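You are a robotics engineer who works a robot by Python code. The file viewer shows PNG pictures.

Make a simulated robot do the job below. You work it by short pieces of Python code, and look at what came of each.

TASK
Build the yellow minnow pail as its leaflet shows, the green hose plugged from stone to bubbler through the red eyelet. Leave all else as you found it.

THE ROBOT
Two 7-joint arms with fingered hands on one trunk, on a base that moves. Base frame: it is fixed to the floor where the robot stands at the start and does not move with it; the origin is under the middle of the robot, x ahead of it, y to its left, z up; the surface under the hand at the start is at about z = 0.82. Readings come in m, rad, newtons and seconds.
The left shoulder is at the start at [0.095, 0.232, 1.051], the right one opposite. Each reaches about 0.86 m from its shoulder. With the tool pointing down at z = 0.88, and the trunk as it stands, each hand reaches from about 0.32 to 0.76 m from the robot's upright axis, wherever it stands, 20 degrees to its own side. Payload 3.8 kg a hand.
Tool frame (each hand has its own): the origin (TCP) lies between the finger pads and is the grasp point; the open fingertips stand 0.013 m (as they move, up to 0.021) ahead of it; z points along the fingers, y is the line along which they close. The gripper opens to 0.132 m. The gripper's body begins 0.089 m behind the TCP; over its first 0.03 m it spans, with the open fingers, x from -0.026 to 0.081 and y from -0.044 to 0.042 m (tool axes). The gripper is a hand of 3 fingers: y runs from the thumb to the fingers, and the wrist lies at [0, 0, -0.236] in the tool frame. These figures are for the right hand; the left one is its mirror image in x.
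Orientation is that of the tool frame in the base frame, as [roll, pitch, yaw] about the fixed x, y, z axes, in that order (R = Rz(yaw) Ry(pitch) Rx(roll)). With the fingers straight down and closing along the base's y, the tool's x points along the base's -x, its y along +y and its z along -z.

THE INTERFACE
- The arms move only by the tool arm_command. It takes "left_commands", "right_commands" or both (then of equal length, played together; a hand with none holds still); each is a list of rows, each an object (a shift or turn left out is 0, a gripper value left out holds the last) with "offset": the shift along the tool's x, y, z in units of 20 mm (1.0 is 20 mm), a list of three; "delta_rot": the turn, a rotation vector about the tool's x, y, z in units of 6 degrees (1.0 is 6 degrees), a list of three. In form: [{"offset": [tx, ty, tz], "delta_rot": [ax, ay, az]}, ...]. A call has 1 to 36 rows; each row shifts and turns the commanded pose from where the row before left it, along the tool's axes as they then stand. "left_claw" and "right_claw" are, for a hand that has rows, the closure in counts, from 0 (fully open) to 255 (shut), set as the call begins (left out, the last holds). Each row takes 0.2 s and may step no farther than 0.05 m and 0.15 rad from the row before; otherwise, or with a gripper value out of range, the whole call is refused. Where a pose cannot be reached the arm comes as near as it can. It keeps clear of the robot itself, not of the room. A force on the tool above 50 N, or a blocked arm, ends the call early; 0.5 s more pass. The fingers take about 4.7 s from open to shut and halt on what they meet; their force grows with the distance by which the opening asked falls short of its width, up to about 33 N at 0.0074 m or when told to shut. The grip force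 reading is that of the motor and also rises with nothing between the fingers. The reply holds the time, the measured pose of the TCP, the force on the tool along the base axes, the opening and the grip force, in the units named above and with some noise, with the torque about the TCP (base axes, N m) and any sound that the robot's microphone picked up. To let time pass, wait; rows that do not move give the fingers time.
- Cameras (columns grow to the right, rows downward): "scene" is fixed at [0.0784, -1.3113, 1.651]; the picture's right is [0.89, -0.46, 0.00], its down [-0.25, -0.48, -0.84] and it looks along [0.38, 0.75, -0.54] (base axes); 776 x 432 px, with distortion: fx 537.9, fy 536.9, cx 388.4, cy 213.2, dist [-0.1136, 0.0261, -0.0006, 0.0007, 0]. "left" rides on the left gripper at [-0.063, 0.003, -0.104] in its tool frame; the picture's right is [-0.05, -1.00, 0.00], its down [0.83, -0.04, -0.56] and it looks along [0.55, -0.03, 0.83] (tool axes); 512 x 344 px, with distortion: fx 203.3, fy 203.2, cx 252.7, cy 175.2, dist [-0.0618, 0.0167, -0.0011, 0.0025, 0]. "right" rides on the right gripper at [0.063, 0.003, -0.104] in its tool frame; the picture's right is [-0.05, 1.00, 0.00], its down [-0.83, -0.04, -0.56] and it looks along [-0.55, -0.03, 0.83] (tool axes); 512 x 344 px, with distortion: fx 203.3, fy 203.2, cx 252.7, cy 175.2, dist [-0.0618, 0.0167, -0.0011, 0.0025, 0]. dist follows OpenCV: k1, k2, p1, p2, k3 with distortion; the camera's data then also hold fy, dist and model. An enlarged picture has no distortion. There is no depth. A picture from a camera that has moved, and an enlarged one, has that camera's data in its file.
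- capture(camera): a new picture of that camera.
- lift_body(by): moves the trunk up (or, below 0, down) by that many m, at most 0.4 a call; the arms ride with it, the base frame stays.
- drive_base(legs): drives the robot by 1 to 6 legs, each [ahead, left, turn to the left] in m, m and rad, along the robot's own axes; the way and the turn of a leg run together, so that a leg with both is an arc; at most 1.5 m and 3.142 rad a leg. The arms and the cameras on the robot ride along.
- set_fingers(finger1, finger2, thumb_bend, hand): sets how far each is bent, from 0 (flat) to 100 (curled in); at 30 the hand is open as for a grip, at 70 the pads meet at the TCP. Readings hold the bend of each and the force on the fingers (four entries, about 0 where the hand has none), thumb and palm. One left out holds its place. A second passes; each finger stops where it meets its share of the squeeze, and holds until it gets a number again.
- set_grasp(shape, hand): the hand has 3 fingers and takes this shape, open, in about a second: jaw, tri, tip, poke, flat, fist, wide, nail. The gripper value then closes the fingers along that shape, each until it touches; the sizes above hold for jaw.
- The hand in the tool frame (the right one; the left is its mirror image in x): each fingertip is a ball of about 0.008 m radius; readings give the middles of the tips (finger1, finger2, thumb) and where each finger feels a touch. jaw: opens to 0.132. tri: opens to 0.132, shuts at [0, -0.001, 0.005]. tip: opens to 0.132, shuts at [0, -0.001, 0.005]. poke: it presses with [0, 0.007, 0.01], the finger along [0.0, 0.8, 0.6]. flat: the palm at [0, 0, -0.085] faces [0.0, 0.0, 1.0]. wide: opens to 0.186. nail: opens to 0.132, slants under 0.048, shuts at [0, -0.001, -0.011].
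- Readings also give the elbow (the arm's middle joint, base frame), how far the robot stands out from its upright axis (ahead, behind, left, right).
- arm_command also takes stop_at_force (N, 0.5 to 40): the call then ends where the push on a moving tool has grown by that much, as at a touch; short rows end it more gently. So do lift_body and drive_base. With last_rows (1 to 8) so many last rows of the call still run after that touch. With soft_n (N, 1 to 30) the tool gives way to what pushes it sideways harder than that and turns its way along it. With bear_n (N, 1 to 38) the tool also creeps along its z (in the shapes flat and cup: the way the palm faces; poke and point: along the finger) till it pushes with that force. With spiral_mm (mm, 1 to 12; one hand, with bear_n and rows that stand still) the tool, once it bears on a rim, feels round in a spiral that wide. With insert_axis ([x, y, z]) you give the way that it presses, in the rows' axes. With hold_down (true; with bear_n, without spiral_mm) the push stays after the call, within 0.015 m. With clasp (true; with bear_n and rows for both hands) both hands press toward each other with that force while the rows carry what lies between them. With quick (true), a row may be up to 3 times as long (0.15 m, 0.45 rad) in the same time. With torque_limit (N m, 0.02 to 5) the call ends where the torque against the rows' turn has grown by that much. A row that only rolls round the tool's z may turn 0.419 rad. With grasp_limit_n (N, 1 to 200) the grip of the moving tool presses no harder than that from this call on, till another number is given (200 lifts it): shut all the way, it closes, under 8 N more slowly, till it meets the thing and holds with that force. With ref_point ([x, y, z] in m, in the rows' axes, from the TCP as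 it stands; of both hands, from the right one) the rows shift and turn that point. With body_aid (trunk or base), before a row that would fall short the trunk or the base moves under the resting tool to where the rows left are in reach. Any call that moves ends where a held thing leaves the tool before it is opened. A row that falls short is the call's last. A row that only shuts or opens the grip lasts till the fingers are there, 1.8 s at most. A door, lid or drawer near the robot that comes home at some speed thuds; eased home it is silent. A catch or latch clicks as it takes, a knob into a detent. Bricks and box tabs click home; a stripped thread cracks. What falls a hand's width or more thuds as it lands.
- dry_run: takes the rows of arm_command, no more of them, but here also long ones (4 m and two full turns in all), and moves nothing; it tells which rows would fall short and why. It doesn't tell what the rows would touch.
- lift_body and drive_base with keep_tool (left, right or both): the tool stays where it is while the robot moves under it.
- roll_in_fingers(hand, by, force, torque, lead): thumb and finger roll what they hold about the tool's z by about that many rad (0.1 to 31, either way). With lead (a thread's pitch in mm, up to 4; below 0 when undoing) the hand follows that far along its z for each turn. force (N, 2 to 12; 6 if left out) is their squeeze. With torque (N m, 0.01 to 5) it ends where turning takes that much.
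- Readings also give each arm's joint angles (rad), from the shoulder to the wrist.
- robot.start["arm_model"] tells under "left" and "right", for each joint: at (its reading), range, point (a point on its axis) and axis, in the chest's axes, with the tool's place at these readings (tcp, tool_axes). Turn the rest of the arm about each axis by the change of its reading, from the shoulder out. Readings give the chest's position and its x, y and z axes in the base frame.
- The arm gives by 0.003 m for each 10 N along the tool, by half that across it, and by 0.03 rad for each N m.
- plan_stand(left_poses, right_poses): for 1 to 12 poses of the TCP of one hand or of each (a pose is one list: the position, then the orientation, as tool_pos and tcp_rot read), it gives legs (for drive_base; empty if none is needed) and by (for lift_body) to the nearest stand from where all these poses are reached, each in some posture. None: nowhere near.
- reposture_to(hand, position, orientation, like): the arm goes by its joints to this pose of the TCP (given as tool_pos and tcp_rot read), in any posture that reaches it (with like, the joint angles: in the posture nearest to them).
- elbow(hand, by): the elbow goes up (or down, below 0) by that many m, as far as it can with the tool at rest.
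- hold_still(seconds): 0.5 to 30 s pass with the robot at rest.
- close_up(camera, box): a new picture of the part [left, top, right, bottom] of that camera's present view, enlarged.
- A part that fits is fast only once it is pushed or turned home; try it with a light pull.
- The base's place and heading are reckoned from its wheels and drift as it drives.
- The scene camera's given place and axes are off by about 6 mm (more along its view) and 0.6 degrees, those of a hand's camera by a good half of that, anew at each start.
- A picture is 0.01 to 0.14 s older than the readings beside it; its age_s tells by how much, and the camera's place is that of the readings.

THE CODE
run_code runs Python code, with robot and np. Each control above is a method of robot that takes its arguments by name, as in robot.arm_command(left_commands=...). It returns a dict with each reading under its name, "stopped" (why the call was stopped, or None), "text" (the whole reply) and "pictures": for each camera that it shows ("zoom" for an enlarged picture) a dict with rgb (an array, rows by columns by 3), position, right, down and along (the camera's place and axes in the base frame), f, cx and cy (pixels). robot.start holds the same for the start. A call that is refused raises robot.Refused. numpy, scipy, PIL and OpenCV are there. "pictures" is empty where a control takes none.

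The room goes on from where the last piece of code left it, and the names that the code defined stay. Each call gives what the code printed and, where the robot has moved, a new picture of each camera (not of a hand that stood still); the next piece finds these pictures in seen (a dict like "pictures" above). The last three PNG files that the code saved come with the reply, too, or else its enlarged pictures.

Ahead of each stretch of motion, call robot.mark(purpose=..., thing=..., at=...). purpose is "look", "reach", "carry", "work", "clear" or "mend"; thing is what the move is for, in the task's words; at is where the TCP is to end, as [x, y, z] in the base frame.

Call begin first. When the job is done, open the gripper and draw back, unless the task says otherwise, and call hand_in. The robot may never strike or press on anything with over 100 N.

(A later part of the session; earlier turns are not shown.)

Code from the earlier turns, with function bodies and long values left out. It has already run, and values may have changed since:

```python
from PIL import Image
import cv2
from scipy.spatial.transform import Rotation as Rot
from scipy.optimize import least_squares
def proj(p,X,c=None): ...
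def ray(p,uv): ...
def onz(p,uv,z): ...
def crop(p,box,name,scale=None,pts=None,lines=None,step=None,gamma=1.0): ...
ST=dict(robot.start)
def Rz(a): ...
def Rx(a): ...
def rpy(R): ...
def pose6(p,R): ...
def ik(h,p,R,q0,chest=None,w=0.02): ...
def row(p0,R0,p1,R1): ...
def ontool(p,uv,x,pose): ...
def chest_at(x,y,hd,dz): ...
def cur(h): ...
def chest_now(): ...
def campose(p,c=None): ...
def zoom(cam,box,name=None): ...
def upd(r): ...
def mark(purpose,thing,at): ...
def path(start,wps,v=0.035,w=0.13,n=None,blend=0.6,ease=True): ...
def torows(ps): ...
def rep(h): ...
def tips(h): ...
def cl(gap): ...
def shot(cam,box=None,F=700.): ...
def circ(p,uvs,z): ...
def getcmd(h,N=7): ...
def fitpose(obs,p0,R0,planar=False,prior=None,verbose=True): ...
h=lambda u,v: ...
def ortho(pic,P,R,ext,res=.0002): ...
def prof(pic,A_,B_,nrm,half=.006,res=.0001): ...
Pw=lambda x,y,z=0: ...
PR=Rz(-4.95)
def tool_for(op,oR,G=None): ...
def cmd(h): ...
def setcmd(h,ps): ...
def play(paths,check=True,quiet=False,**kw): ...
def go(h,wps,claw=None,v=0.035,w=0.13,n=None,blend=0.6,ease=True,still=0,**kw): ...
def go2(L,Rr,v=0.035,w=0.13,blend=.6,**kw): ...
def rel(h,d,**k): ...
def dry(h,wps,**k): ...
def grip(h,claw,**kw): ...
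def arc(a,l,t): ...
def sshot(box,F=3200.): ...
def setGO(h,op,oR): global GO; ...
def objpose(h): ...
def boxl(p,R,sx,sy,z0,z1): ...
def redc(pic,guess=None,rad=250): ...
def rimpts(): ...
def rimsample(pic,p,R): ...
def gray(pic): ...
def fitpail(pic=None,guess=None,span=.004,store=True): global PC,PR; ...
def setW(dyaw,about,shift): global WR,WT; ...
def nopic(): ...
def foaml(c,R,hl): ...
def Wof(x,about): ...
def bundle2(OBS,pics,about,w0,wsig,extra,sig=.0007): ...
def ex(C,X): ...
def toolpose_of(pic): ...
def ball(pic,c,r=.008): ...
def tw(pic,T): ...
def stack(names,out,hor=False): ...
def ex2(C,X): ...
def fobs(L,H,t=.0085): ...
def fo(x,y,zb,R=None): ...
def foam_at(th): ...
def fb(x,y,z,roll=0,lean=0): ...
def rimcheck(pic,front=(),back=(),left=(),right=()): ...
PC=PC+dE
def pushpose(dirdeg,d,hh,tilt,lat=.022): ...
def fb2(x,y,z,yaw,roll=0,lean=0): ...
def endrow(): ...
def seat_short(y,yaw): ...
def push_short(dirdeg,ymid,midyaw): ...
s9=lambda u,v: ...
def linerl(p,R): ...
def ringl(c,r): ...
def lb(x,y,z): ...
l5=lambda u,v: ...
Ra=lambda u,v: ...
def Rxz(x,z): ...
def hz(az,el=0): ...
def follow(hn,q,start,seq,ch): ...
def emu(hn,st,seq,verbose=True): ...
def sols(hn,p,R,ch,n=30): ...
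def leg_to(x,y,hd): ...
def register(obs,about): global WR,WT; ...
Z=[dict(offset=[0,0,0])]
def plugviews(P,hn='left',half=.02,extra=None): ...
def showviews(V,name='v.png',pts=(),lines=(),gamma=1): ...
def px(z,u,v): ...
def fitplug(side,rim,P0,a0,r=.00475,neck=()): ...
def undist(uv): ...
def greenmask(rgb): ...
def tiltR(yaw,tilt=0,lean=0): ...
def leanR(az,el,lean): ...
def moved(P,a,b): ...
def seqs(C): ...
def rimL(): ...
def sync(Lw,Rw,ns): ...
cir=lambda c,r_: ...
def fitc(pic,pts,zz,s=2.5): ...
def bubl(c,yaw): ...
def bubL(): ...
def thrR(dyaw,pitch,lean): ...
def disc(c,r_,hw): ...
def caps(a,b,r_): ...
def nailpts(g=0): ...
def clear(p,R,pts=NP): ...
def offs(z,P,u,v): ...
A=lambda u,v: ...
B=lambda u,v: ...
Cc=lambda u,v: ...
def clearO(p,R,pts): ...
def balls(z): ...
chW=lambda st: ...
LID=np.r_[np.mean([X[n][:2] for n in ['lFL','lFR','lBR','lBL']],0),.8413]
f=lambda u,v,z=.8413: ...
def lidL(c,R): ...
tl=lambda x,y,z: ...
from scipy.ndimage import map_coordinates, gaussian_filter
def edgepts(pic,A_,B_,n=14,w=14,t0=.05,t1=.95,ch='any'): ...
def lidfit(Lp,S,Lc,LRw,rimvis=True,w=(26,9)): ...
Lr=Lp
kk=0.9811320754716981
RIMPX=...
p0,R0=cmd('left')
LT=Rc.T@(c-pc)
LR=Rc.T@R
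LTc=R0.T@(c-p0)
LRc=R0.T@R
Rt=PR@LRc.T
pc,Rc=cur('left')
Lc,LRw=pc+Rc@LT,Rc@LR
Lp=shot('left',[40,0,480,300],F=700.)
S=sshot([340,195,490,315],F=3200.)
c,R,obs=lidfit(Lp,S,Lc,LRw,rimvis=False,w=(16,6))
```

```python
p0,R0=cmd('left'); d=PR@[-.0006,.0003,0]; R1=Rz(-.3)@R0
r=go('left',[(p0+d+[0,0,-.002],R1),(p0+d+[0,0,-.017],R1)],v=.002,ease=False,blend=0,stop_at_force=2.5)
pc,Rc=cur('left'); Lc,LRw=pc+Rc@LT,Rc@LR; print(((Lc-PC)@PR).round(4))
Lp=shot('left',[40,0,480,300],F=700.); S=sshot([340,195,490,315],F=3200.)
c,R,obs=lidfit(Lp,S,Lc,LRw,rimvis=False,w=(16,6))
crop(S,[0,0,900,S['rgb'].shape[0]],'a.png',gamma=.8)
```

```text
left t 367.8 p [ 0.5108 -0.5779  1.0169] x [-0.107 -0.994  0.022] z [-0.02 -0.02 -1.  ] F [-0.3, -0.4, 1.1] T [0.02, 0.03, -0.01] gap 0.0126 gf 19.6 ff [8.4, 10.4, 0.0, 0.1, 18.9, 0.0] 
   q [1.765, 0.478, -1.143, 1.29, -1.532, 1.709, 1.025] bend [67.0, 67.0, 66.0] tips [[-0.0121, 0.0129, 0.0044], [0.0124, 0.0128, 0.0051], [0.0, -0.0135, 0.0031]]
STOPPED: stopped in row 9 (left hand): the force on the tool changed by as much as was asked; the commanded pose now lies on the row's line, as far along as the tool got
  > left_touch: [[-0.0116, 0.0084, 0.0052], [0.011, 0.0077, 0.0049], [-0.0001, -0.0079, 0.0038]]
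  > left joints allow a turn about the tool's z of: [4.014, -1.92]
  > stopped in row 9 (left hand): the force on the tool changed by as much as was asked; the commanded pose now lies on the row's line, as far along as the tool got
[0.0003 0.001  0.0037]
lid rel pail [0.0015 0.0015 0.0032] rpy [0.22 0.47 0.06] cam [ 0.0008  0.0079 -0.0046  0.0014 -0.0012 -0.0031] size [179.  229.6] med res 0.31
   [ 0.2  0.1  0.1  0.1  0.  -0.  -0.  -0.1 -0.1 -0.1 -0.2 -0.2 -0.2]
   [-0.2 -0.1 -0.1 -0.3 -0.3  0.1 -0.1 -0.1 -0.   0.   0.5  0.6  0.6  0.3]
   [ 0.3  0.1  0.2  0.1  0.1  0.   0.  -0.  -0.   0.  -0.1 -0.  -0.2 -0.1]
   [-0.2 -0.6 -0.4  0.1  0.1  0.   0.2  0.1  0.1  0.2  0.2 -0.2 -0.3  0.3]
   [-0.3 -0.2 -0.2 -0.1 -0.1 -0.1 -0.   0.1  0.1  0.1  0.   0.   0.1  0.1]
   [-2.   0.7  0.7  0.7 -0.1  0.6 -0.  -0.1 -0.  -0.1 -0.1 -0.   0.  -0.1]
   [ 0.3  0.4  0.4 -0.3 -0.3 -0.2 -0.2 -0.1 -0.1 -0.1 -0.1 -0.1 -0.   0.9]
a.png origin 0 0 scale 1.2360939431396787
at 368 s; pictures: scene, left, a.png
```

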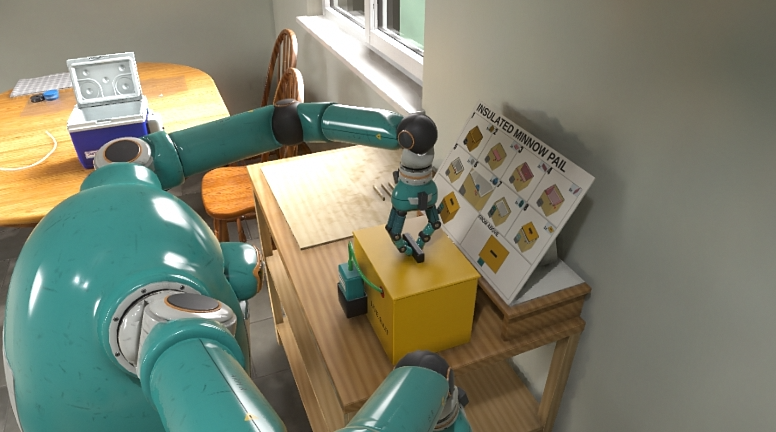

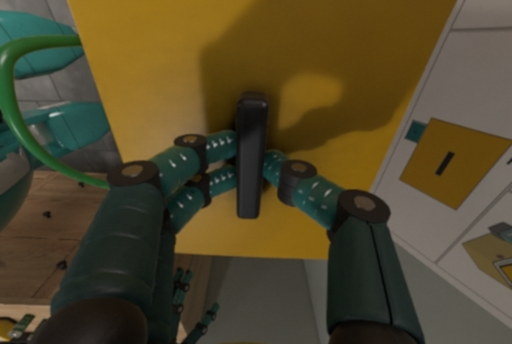

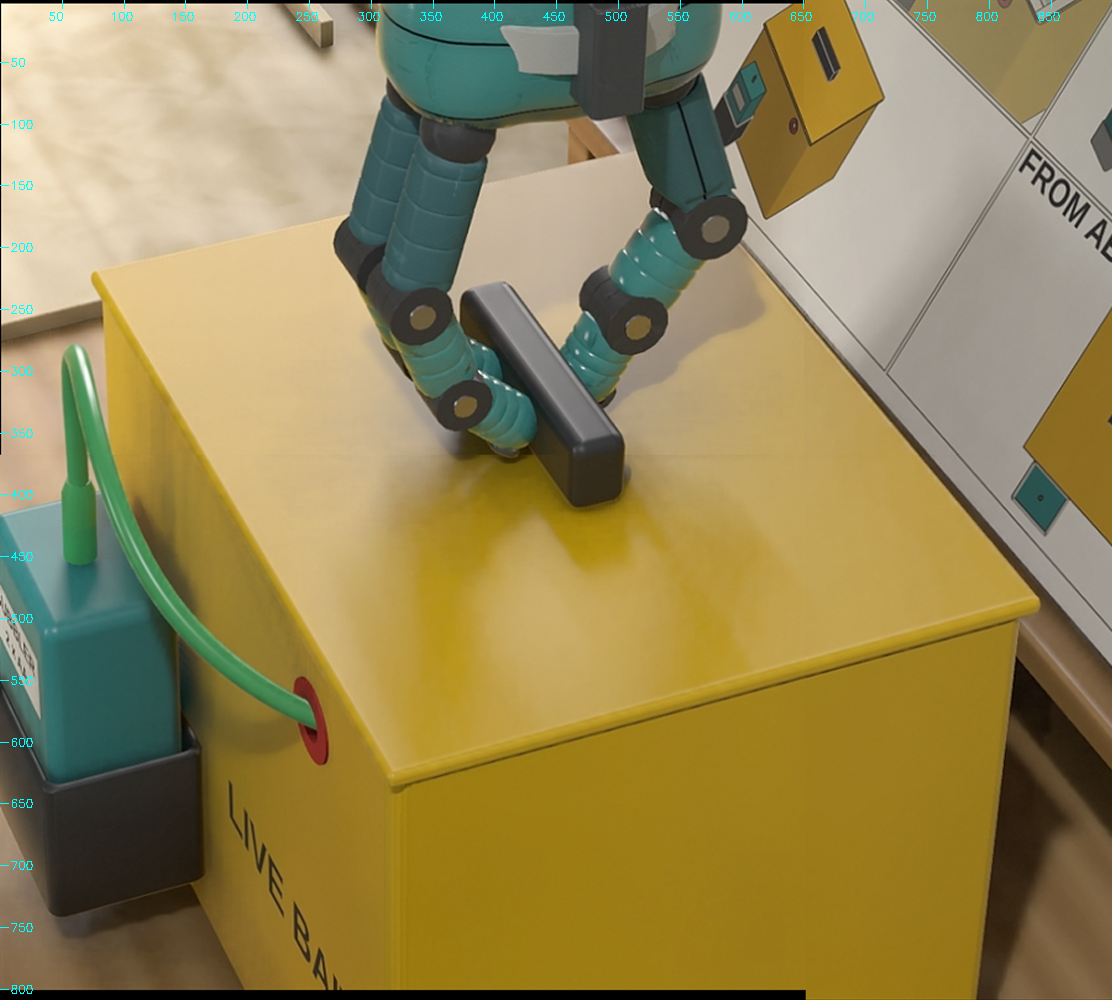

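```python
p0,R0=cmd('left'); pe=np.array([.36,-.26,1.04])
mark('clear','lid',pe)
r=upd(robot.arm_command(left_commands=Z*2,left_claw=cl(.034)))
print(ST['left_finger forces'],ST['left_wrist_force'])
if max(ST['left_finger forces'])<3:
    r=go('left',[(p0+[0,0,.065],R0),((.46,-.42,1.08),leanR(275,12,0)),(pe,leanR(290,20,-10))],v=.025,claw=0)
S=sshot([300,195,500,370],F=2400.); crop(S,[0,0,S['rgb'].shape[1],S['rgb'].shape[0]],'a.png',gamma=.8)
Lp=shot('left',[100,140,400,344],F=900.); crop(Lp,[0,0,Lp['rgb'].shape[1],Lp['rgb'].shape[0]],'b.png',gamma=.7)
```

```text
[0.0, 0.1, 0.0, 0.0, 0.0, 0.1] [-0.3, -0.9, 0.0]
left t 373.3 p [ 0.3591 -0.2598  1.0404] x [ 0.322 -0.883 -0.341] z [-0.28   0.255 -0.925] F [0.8, -0.1, 0.1] T [0.01, 0.03, -0.01] gap 0.132 gf 0.1 ff [0.1, 0.1, 0.0, 0.1, 0.1, 0.1] 
   q [1.84, 1.342, -1.484, 1.969, -1.222, 1.84, 1.325] bend [30.0, 30.0, 29.0] tips [[-0.0121, 0.0742, 0.0042], [0.0119, 0.0742, 0.0049], [-0.0002, -0.075, 0.0034]]
  > left joints allow a turn about the tool's z of: [4.363, -1.745]
a.png origin 0 0 scale 1.1299435028248588
b.png origin 0 0 scale 0.7382169222032936
at 373 s; pictures: scene, left, a.png, b.png
```

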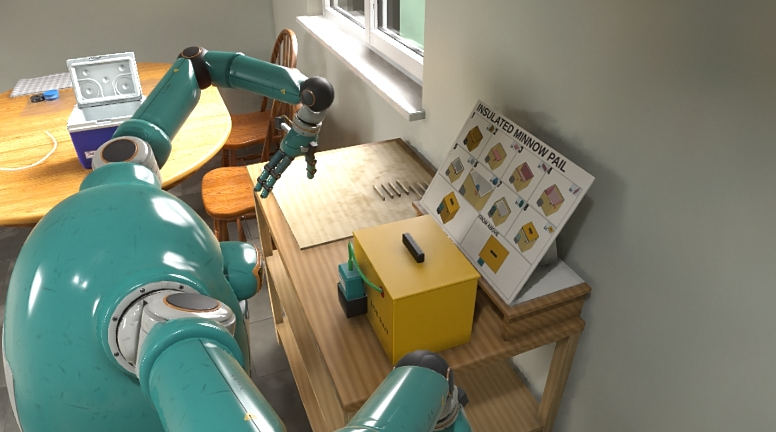

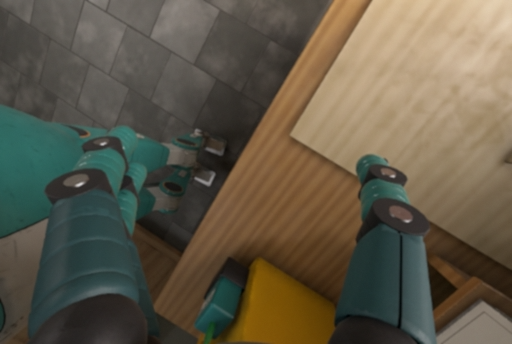

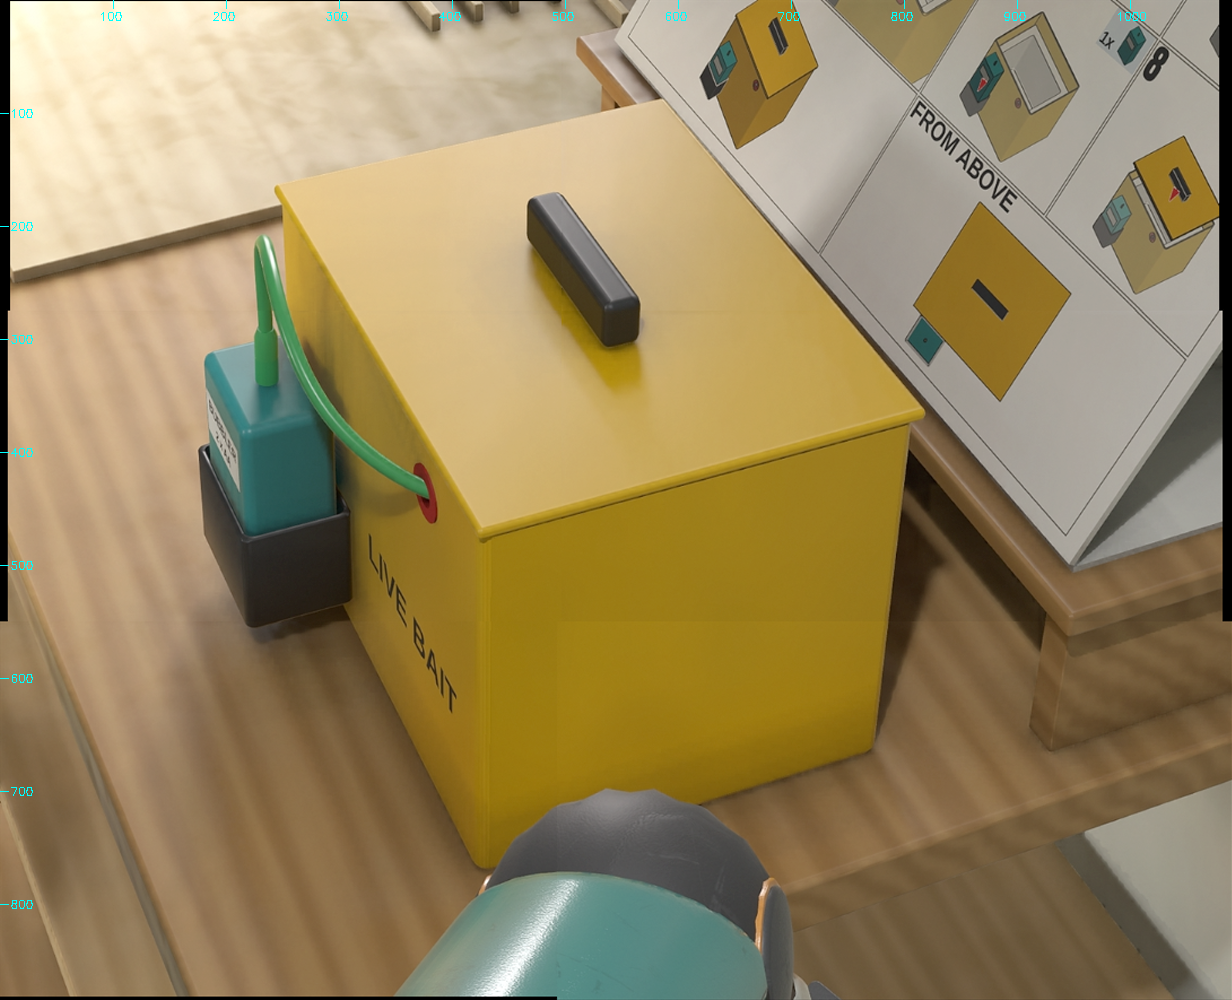

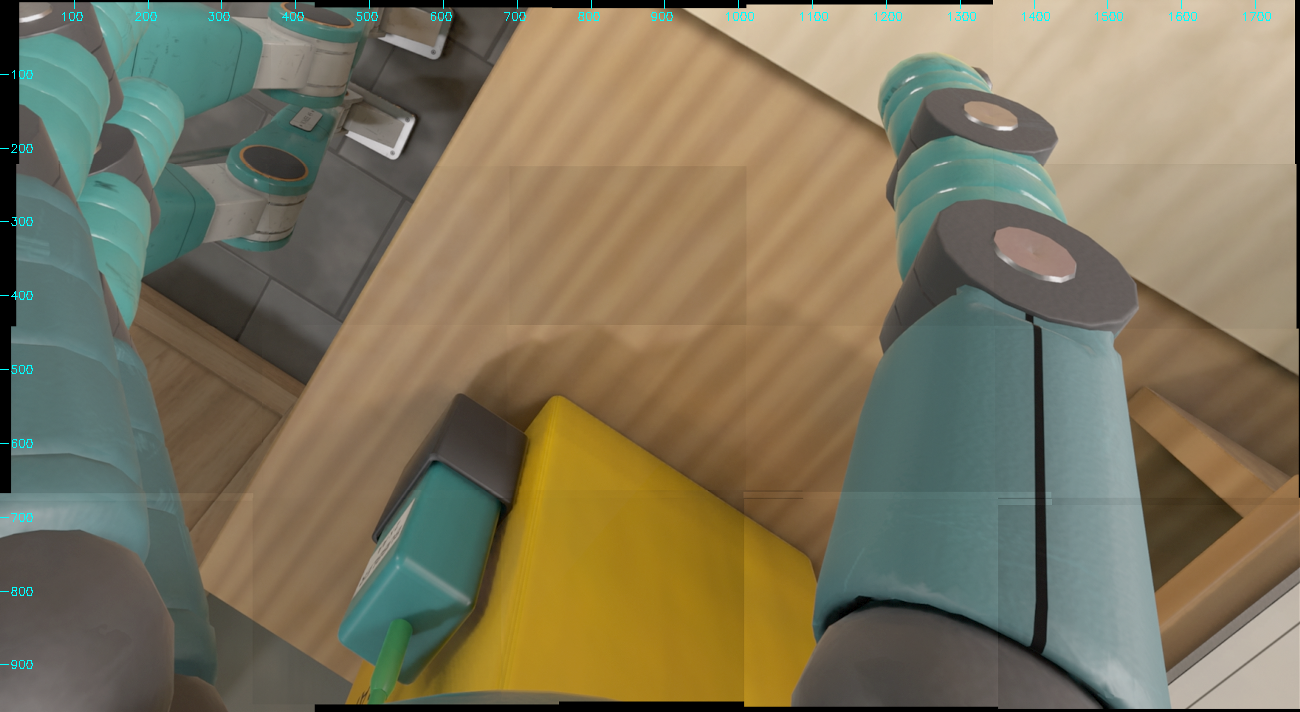

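```python
a0=robot.start['pictures']['scene']['rgb']; a1=robot.capture(camera='scene')['pictures']['scene']['rgb']
Image.fromarray(cv2.resize(np.concatenate([a0,a1],0),None,fx=1.4,fy=1.4,interpolation=cv2.INTER_CUBIC)).save('a.png')
z=zoom('scene',[300,235,429,307]); crop(z,[180,20,580,400],'b.png',scale=2.4,gamma=.7)
```

```text
b.png origin 180 20 scale 2.4
at 373 s; pictures: a.png, b.png
```

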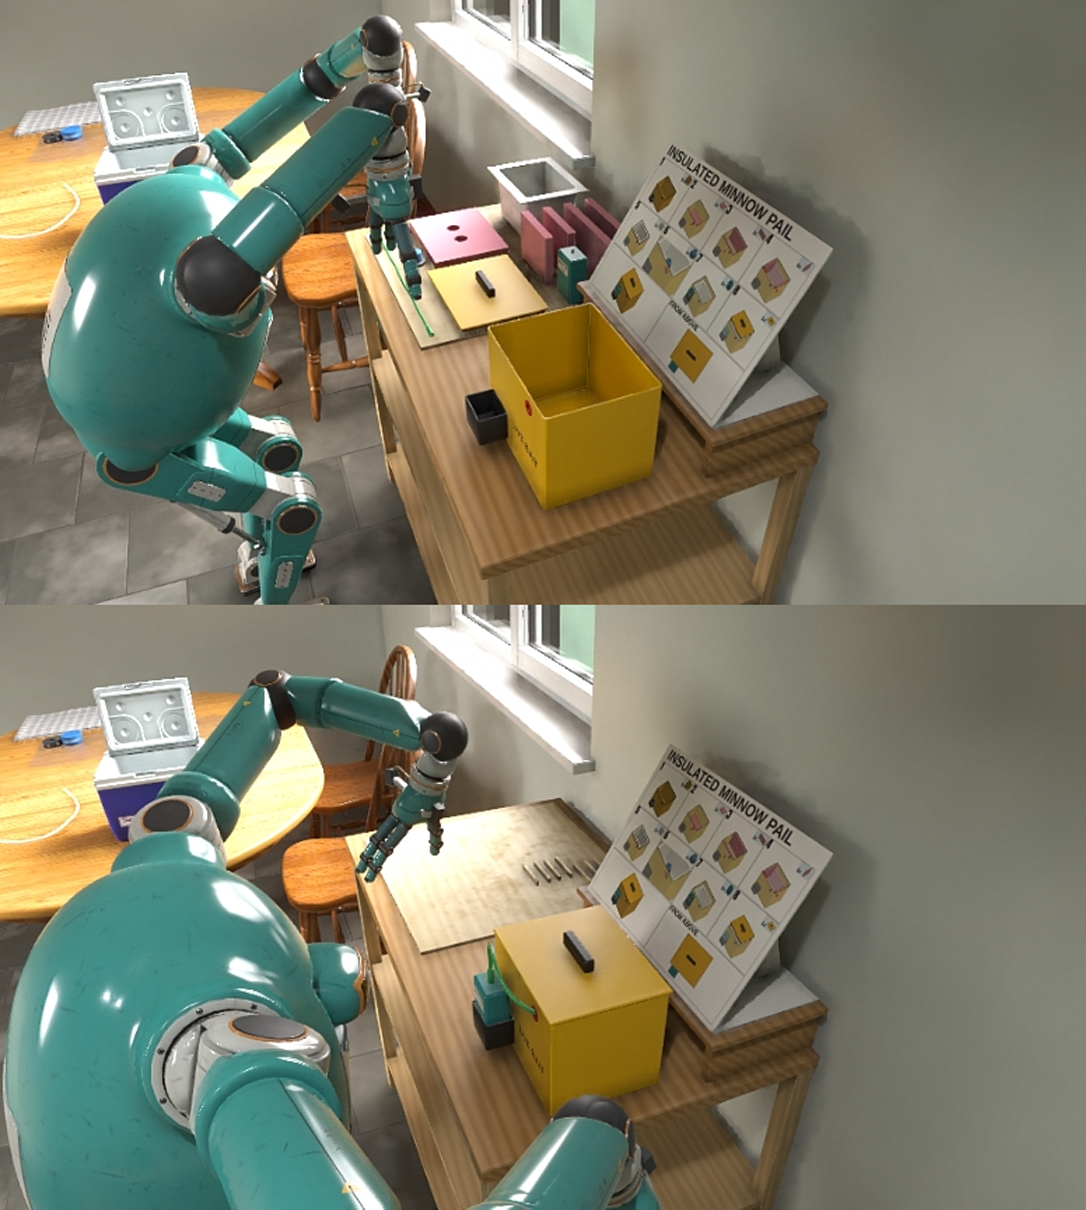

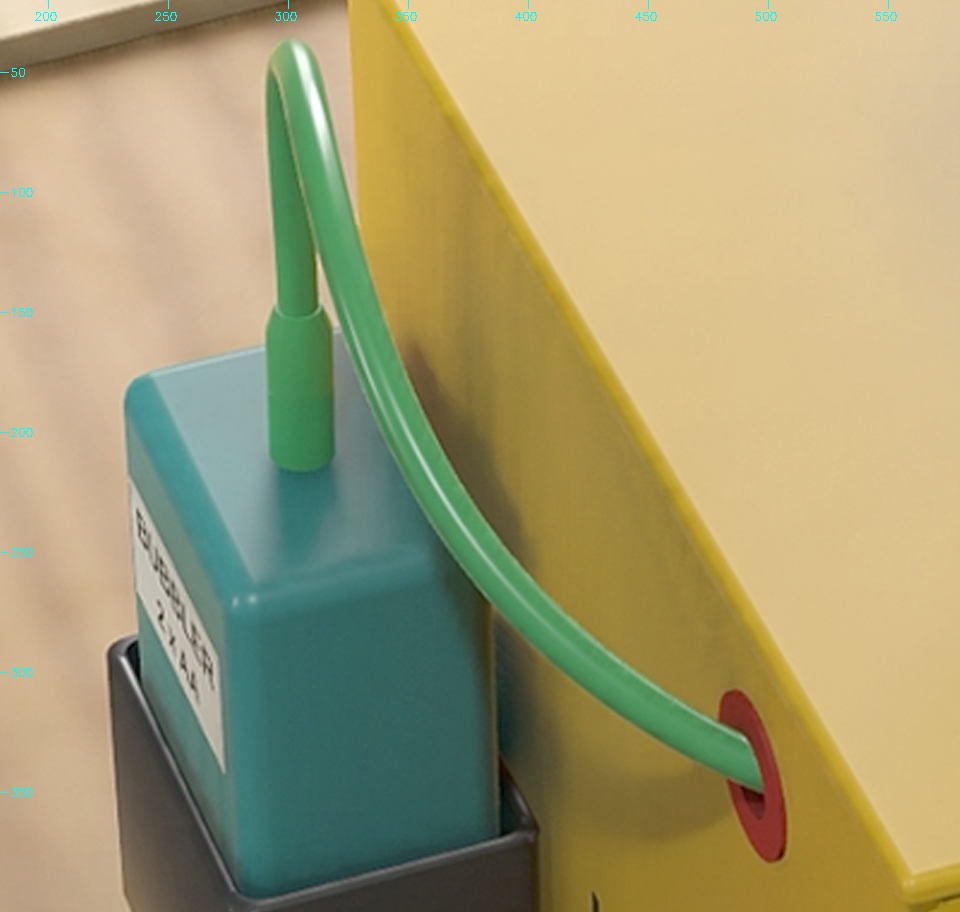

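Request:
hand_in()

```text
Handed in.
```

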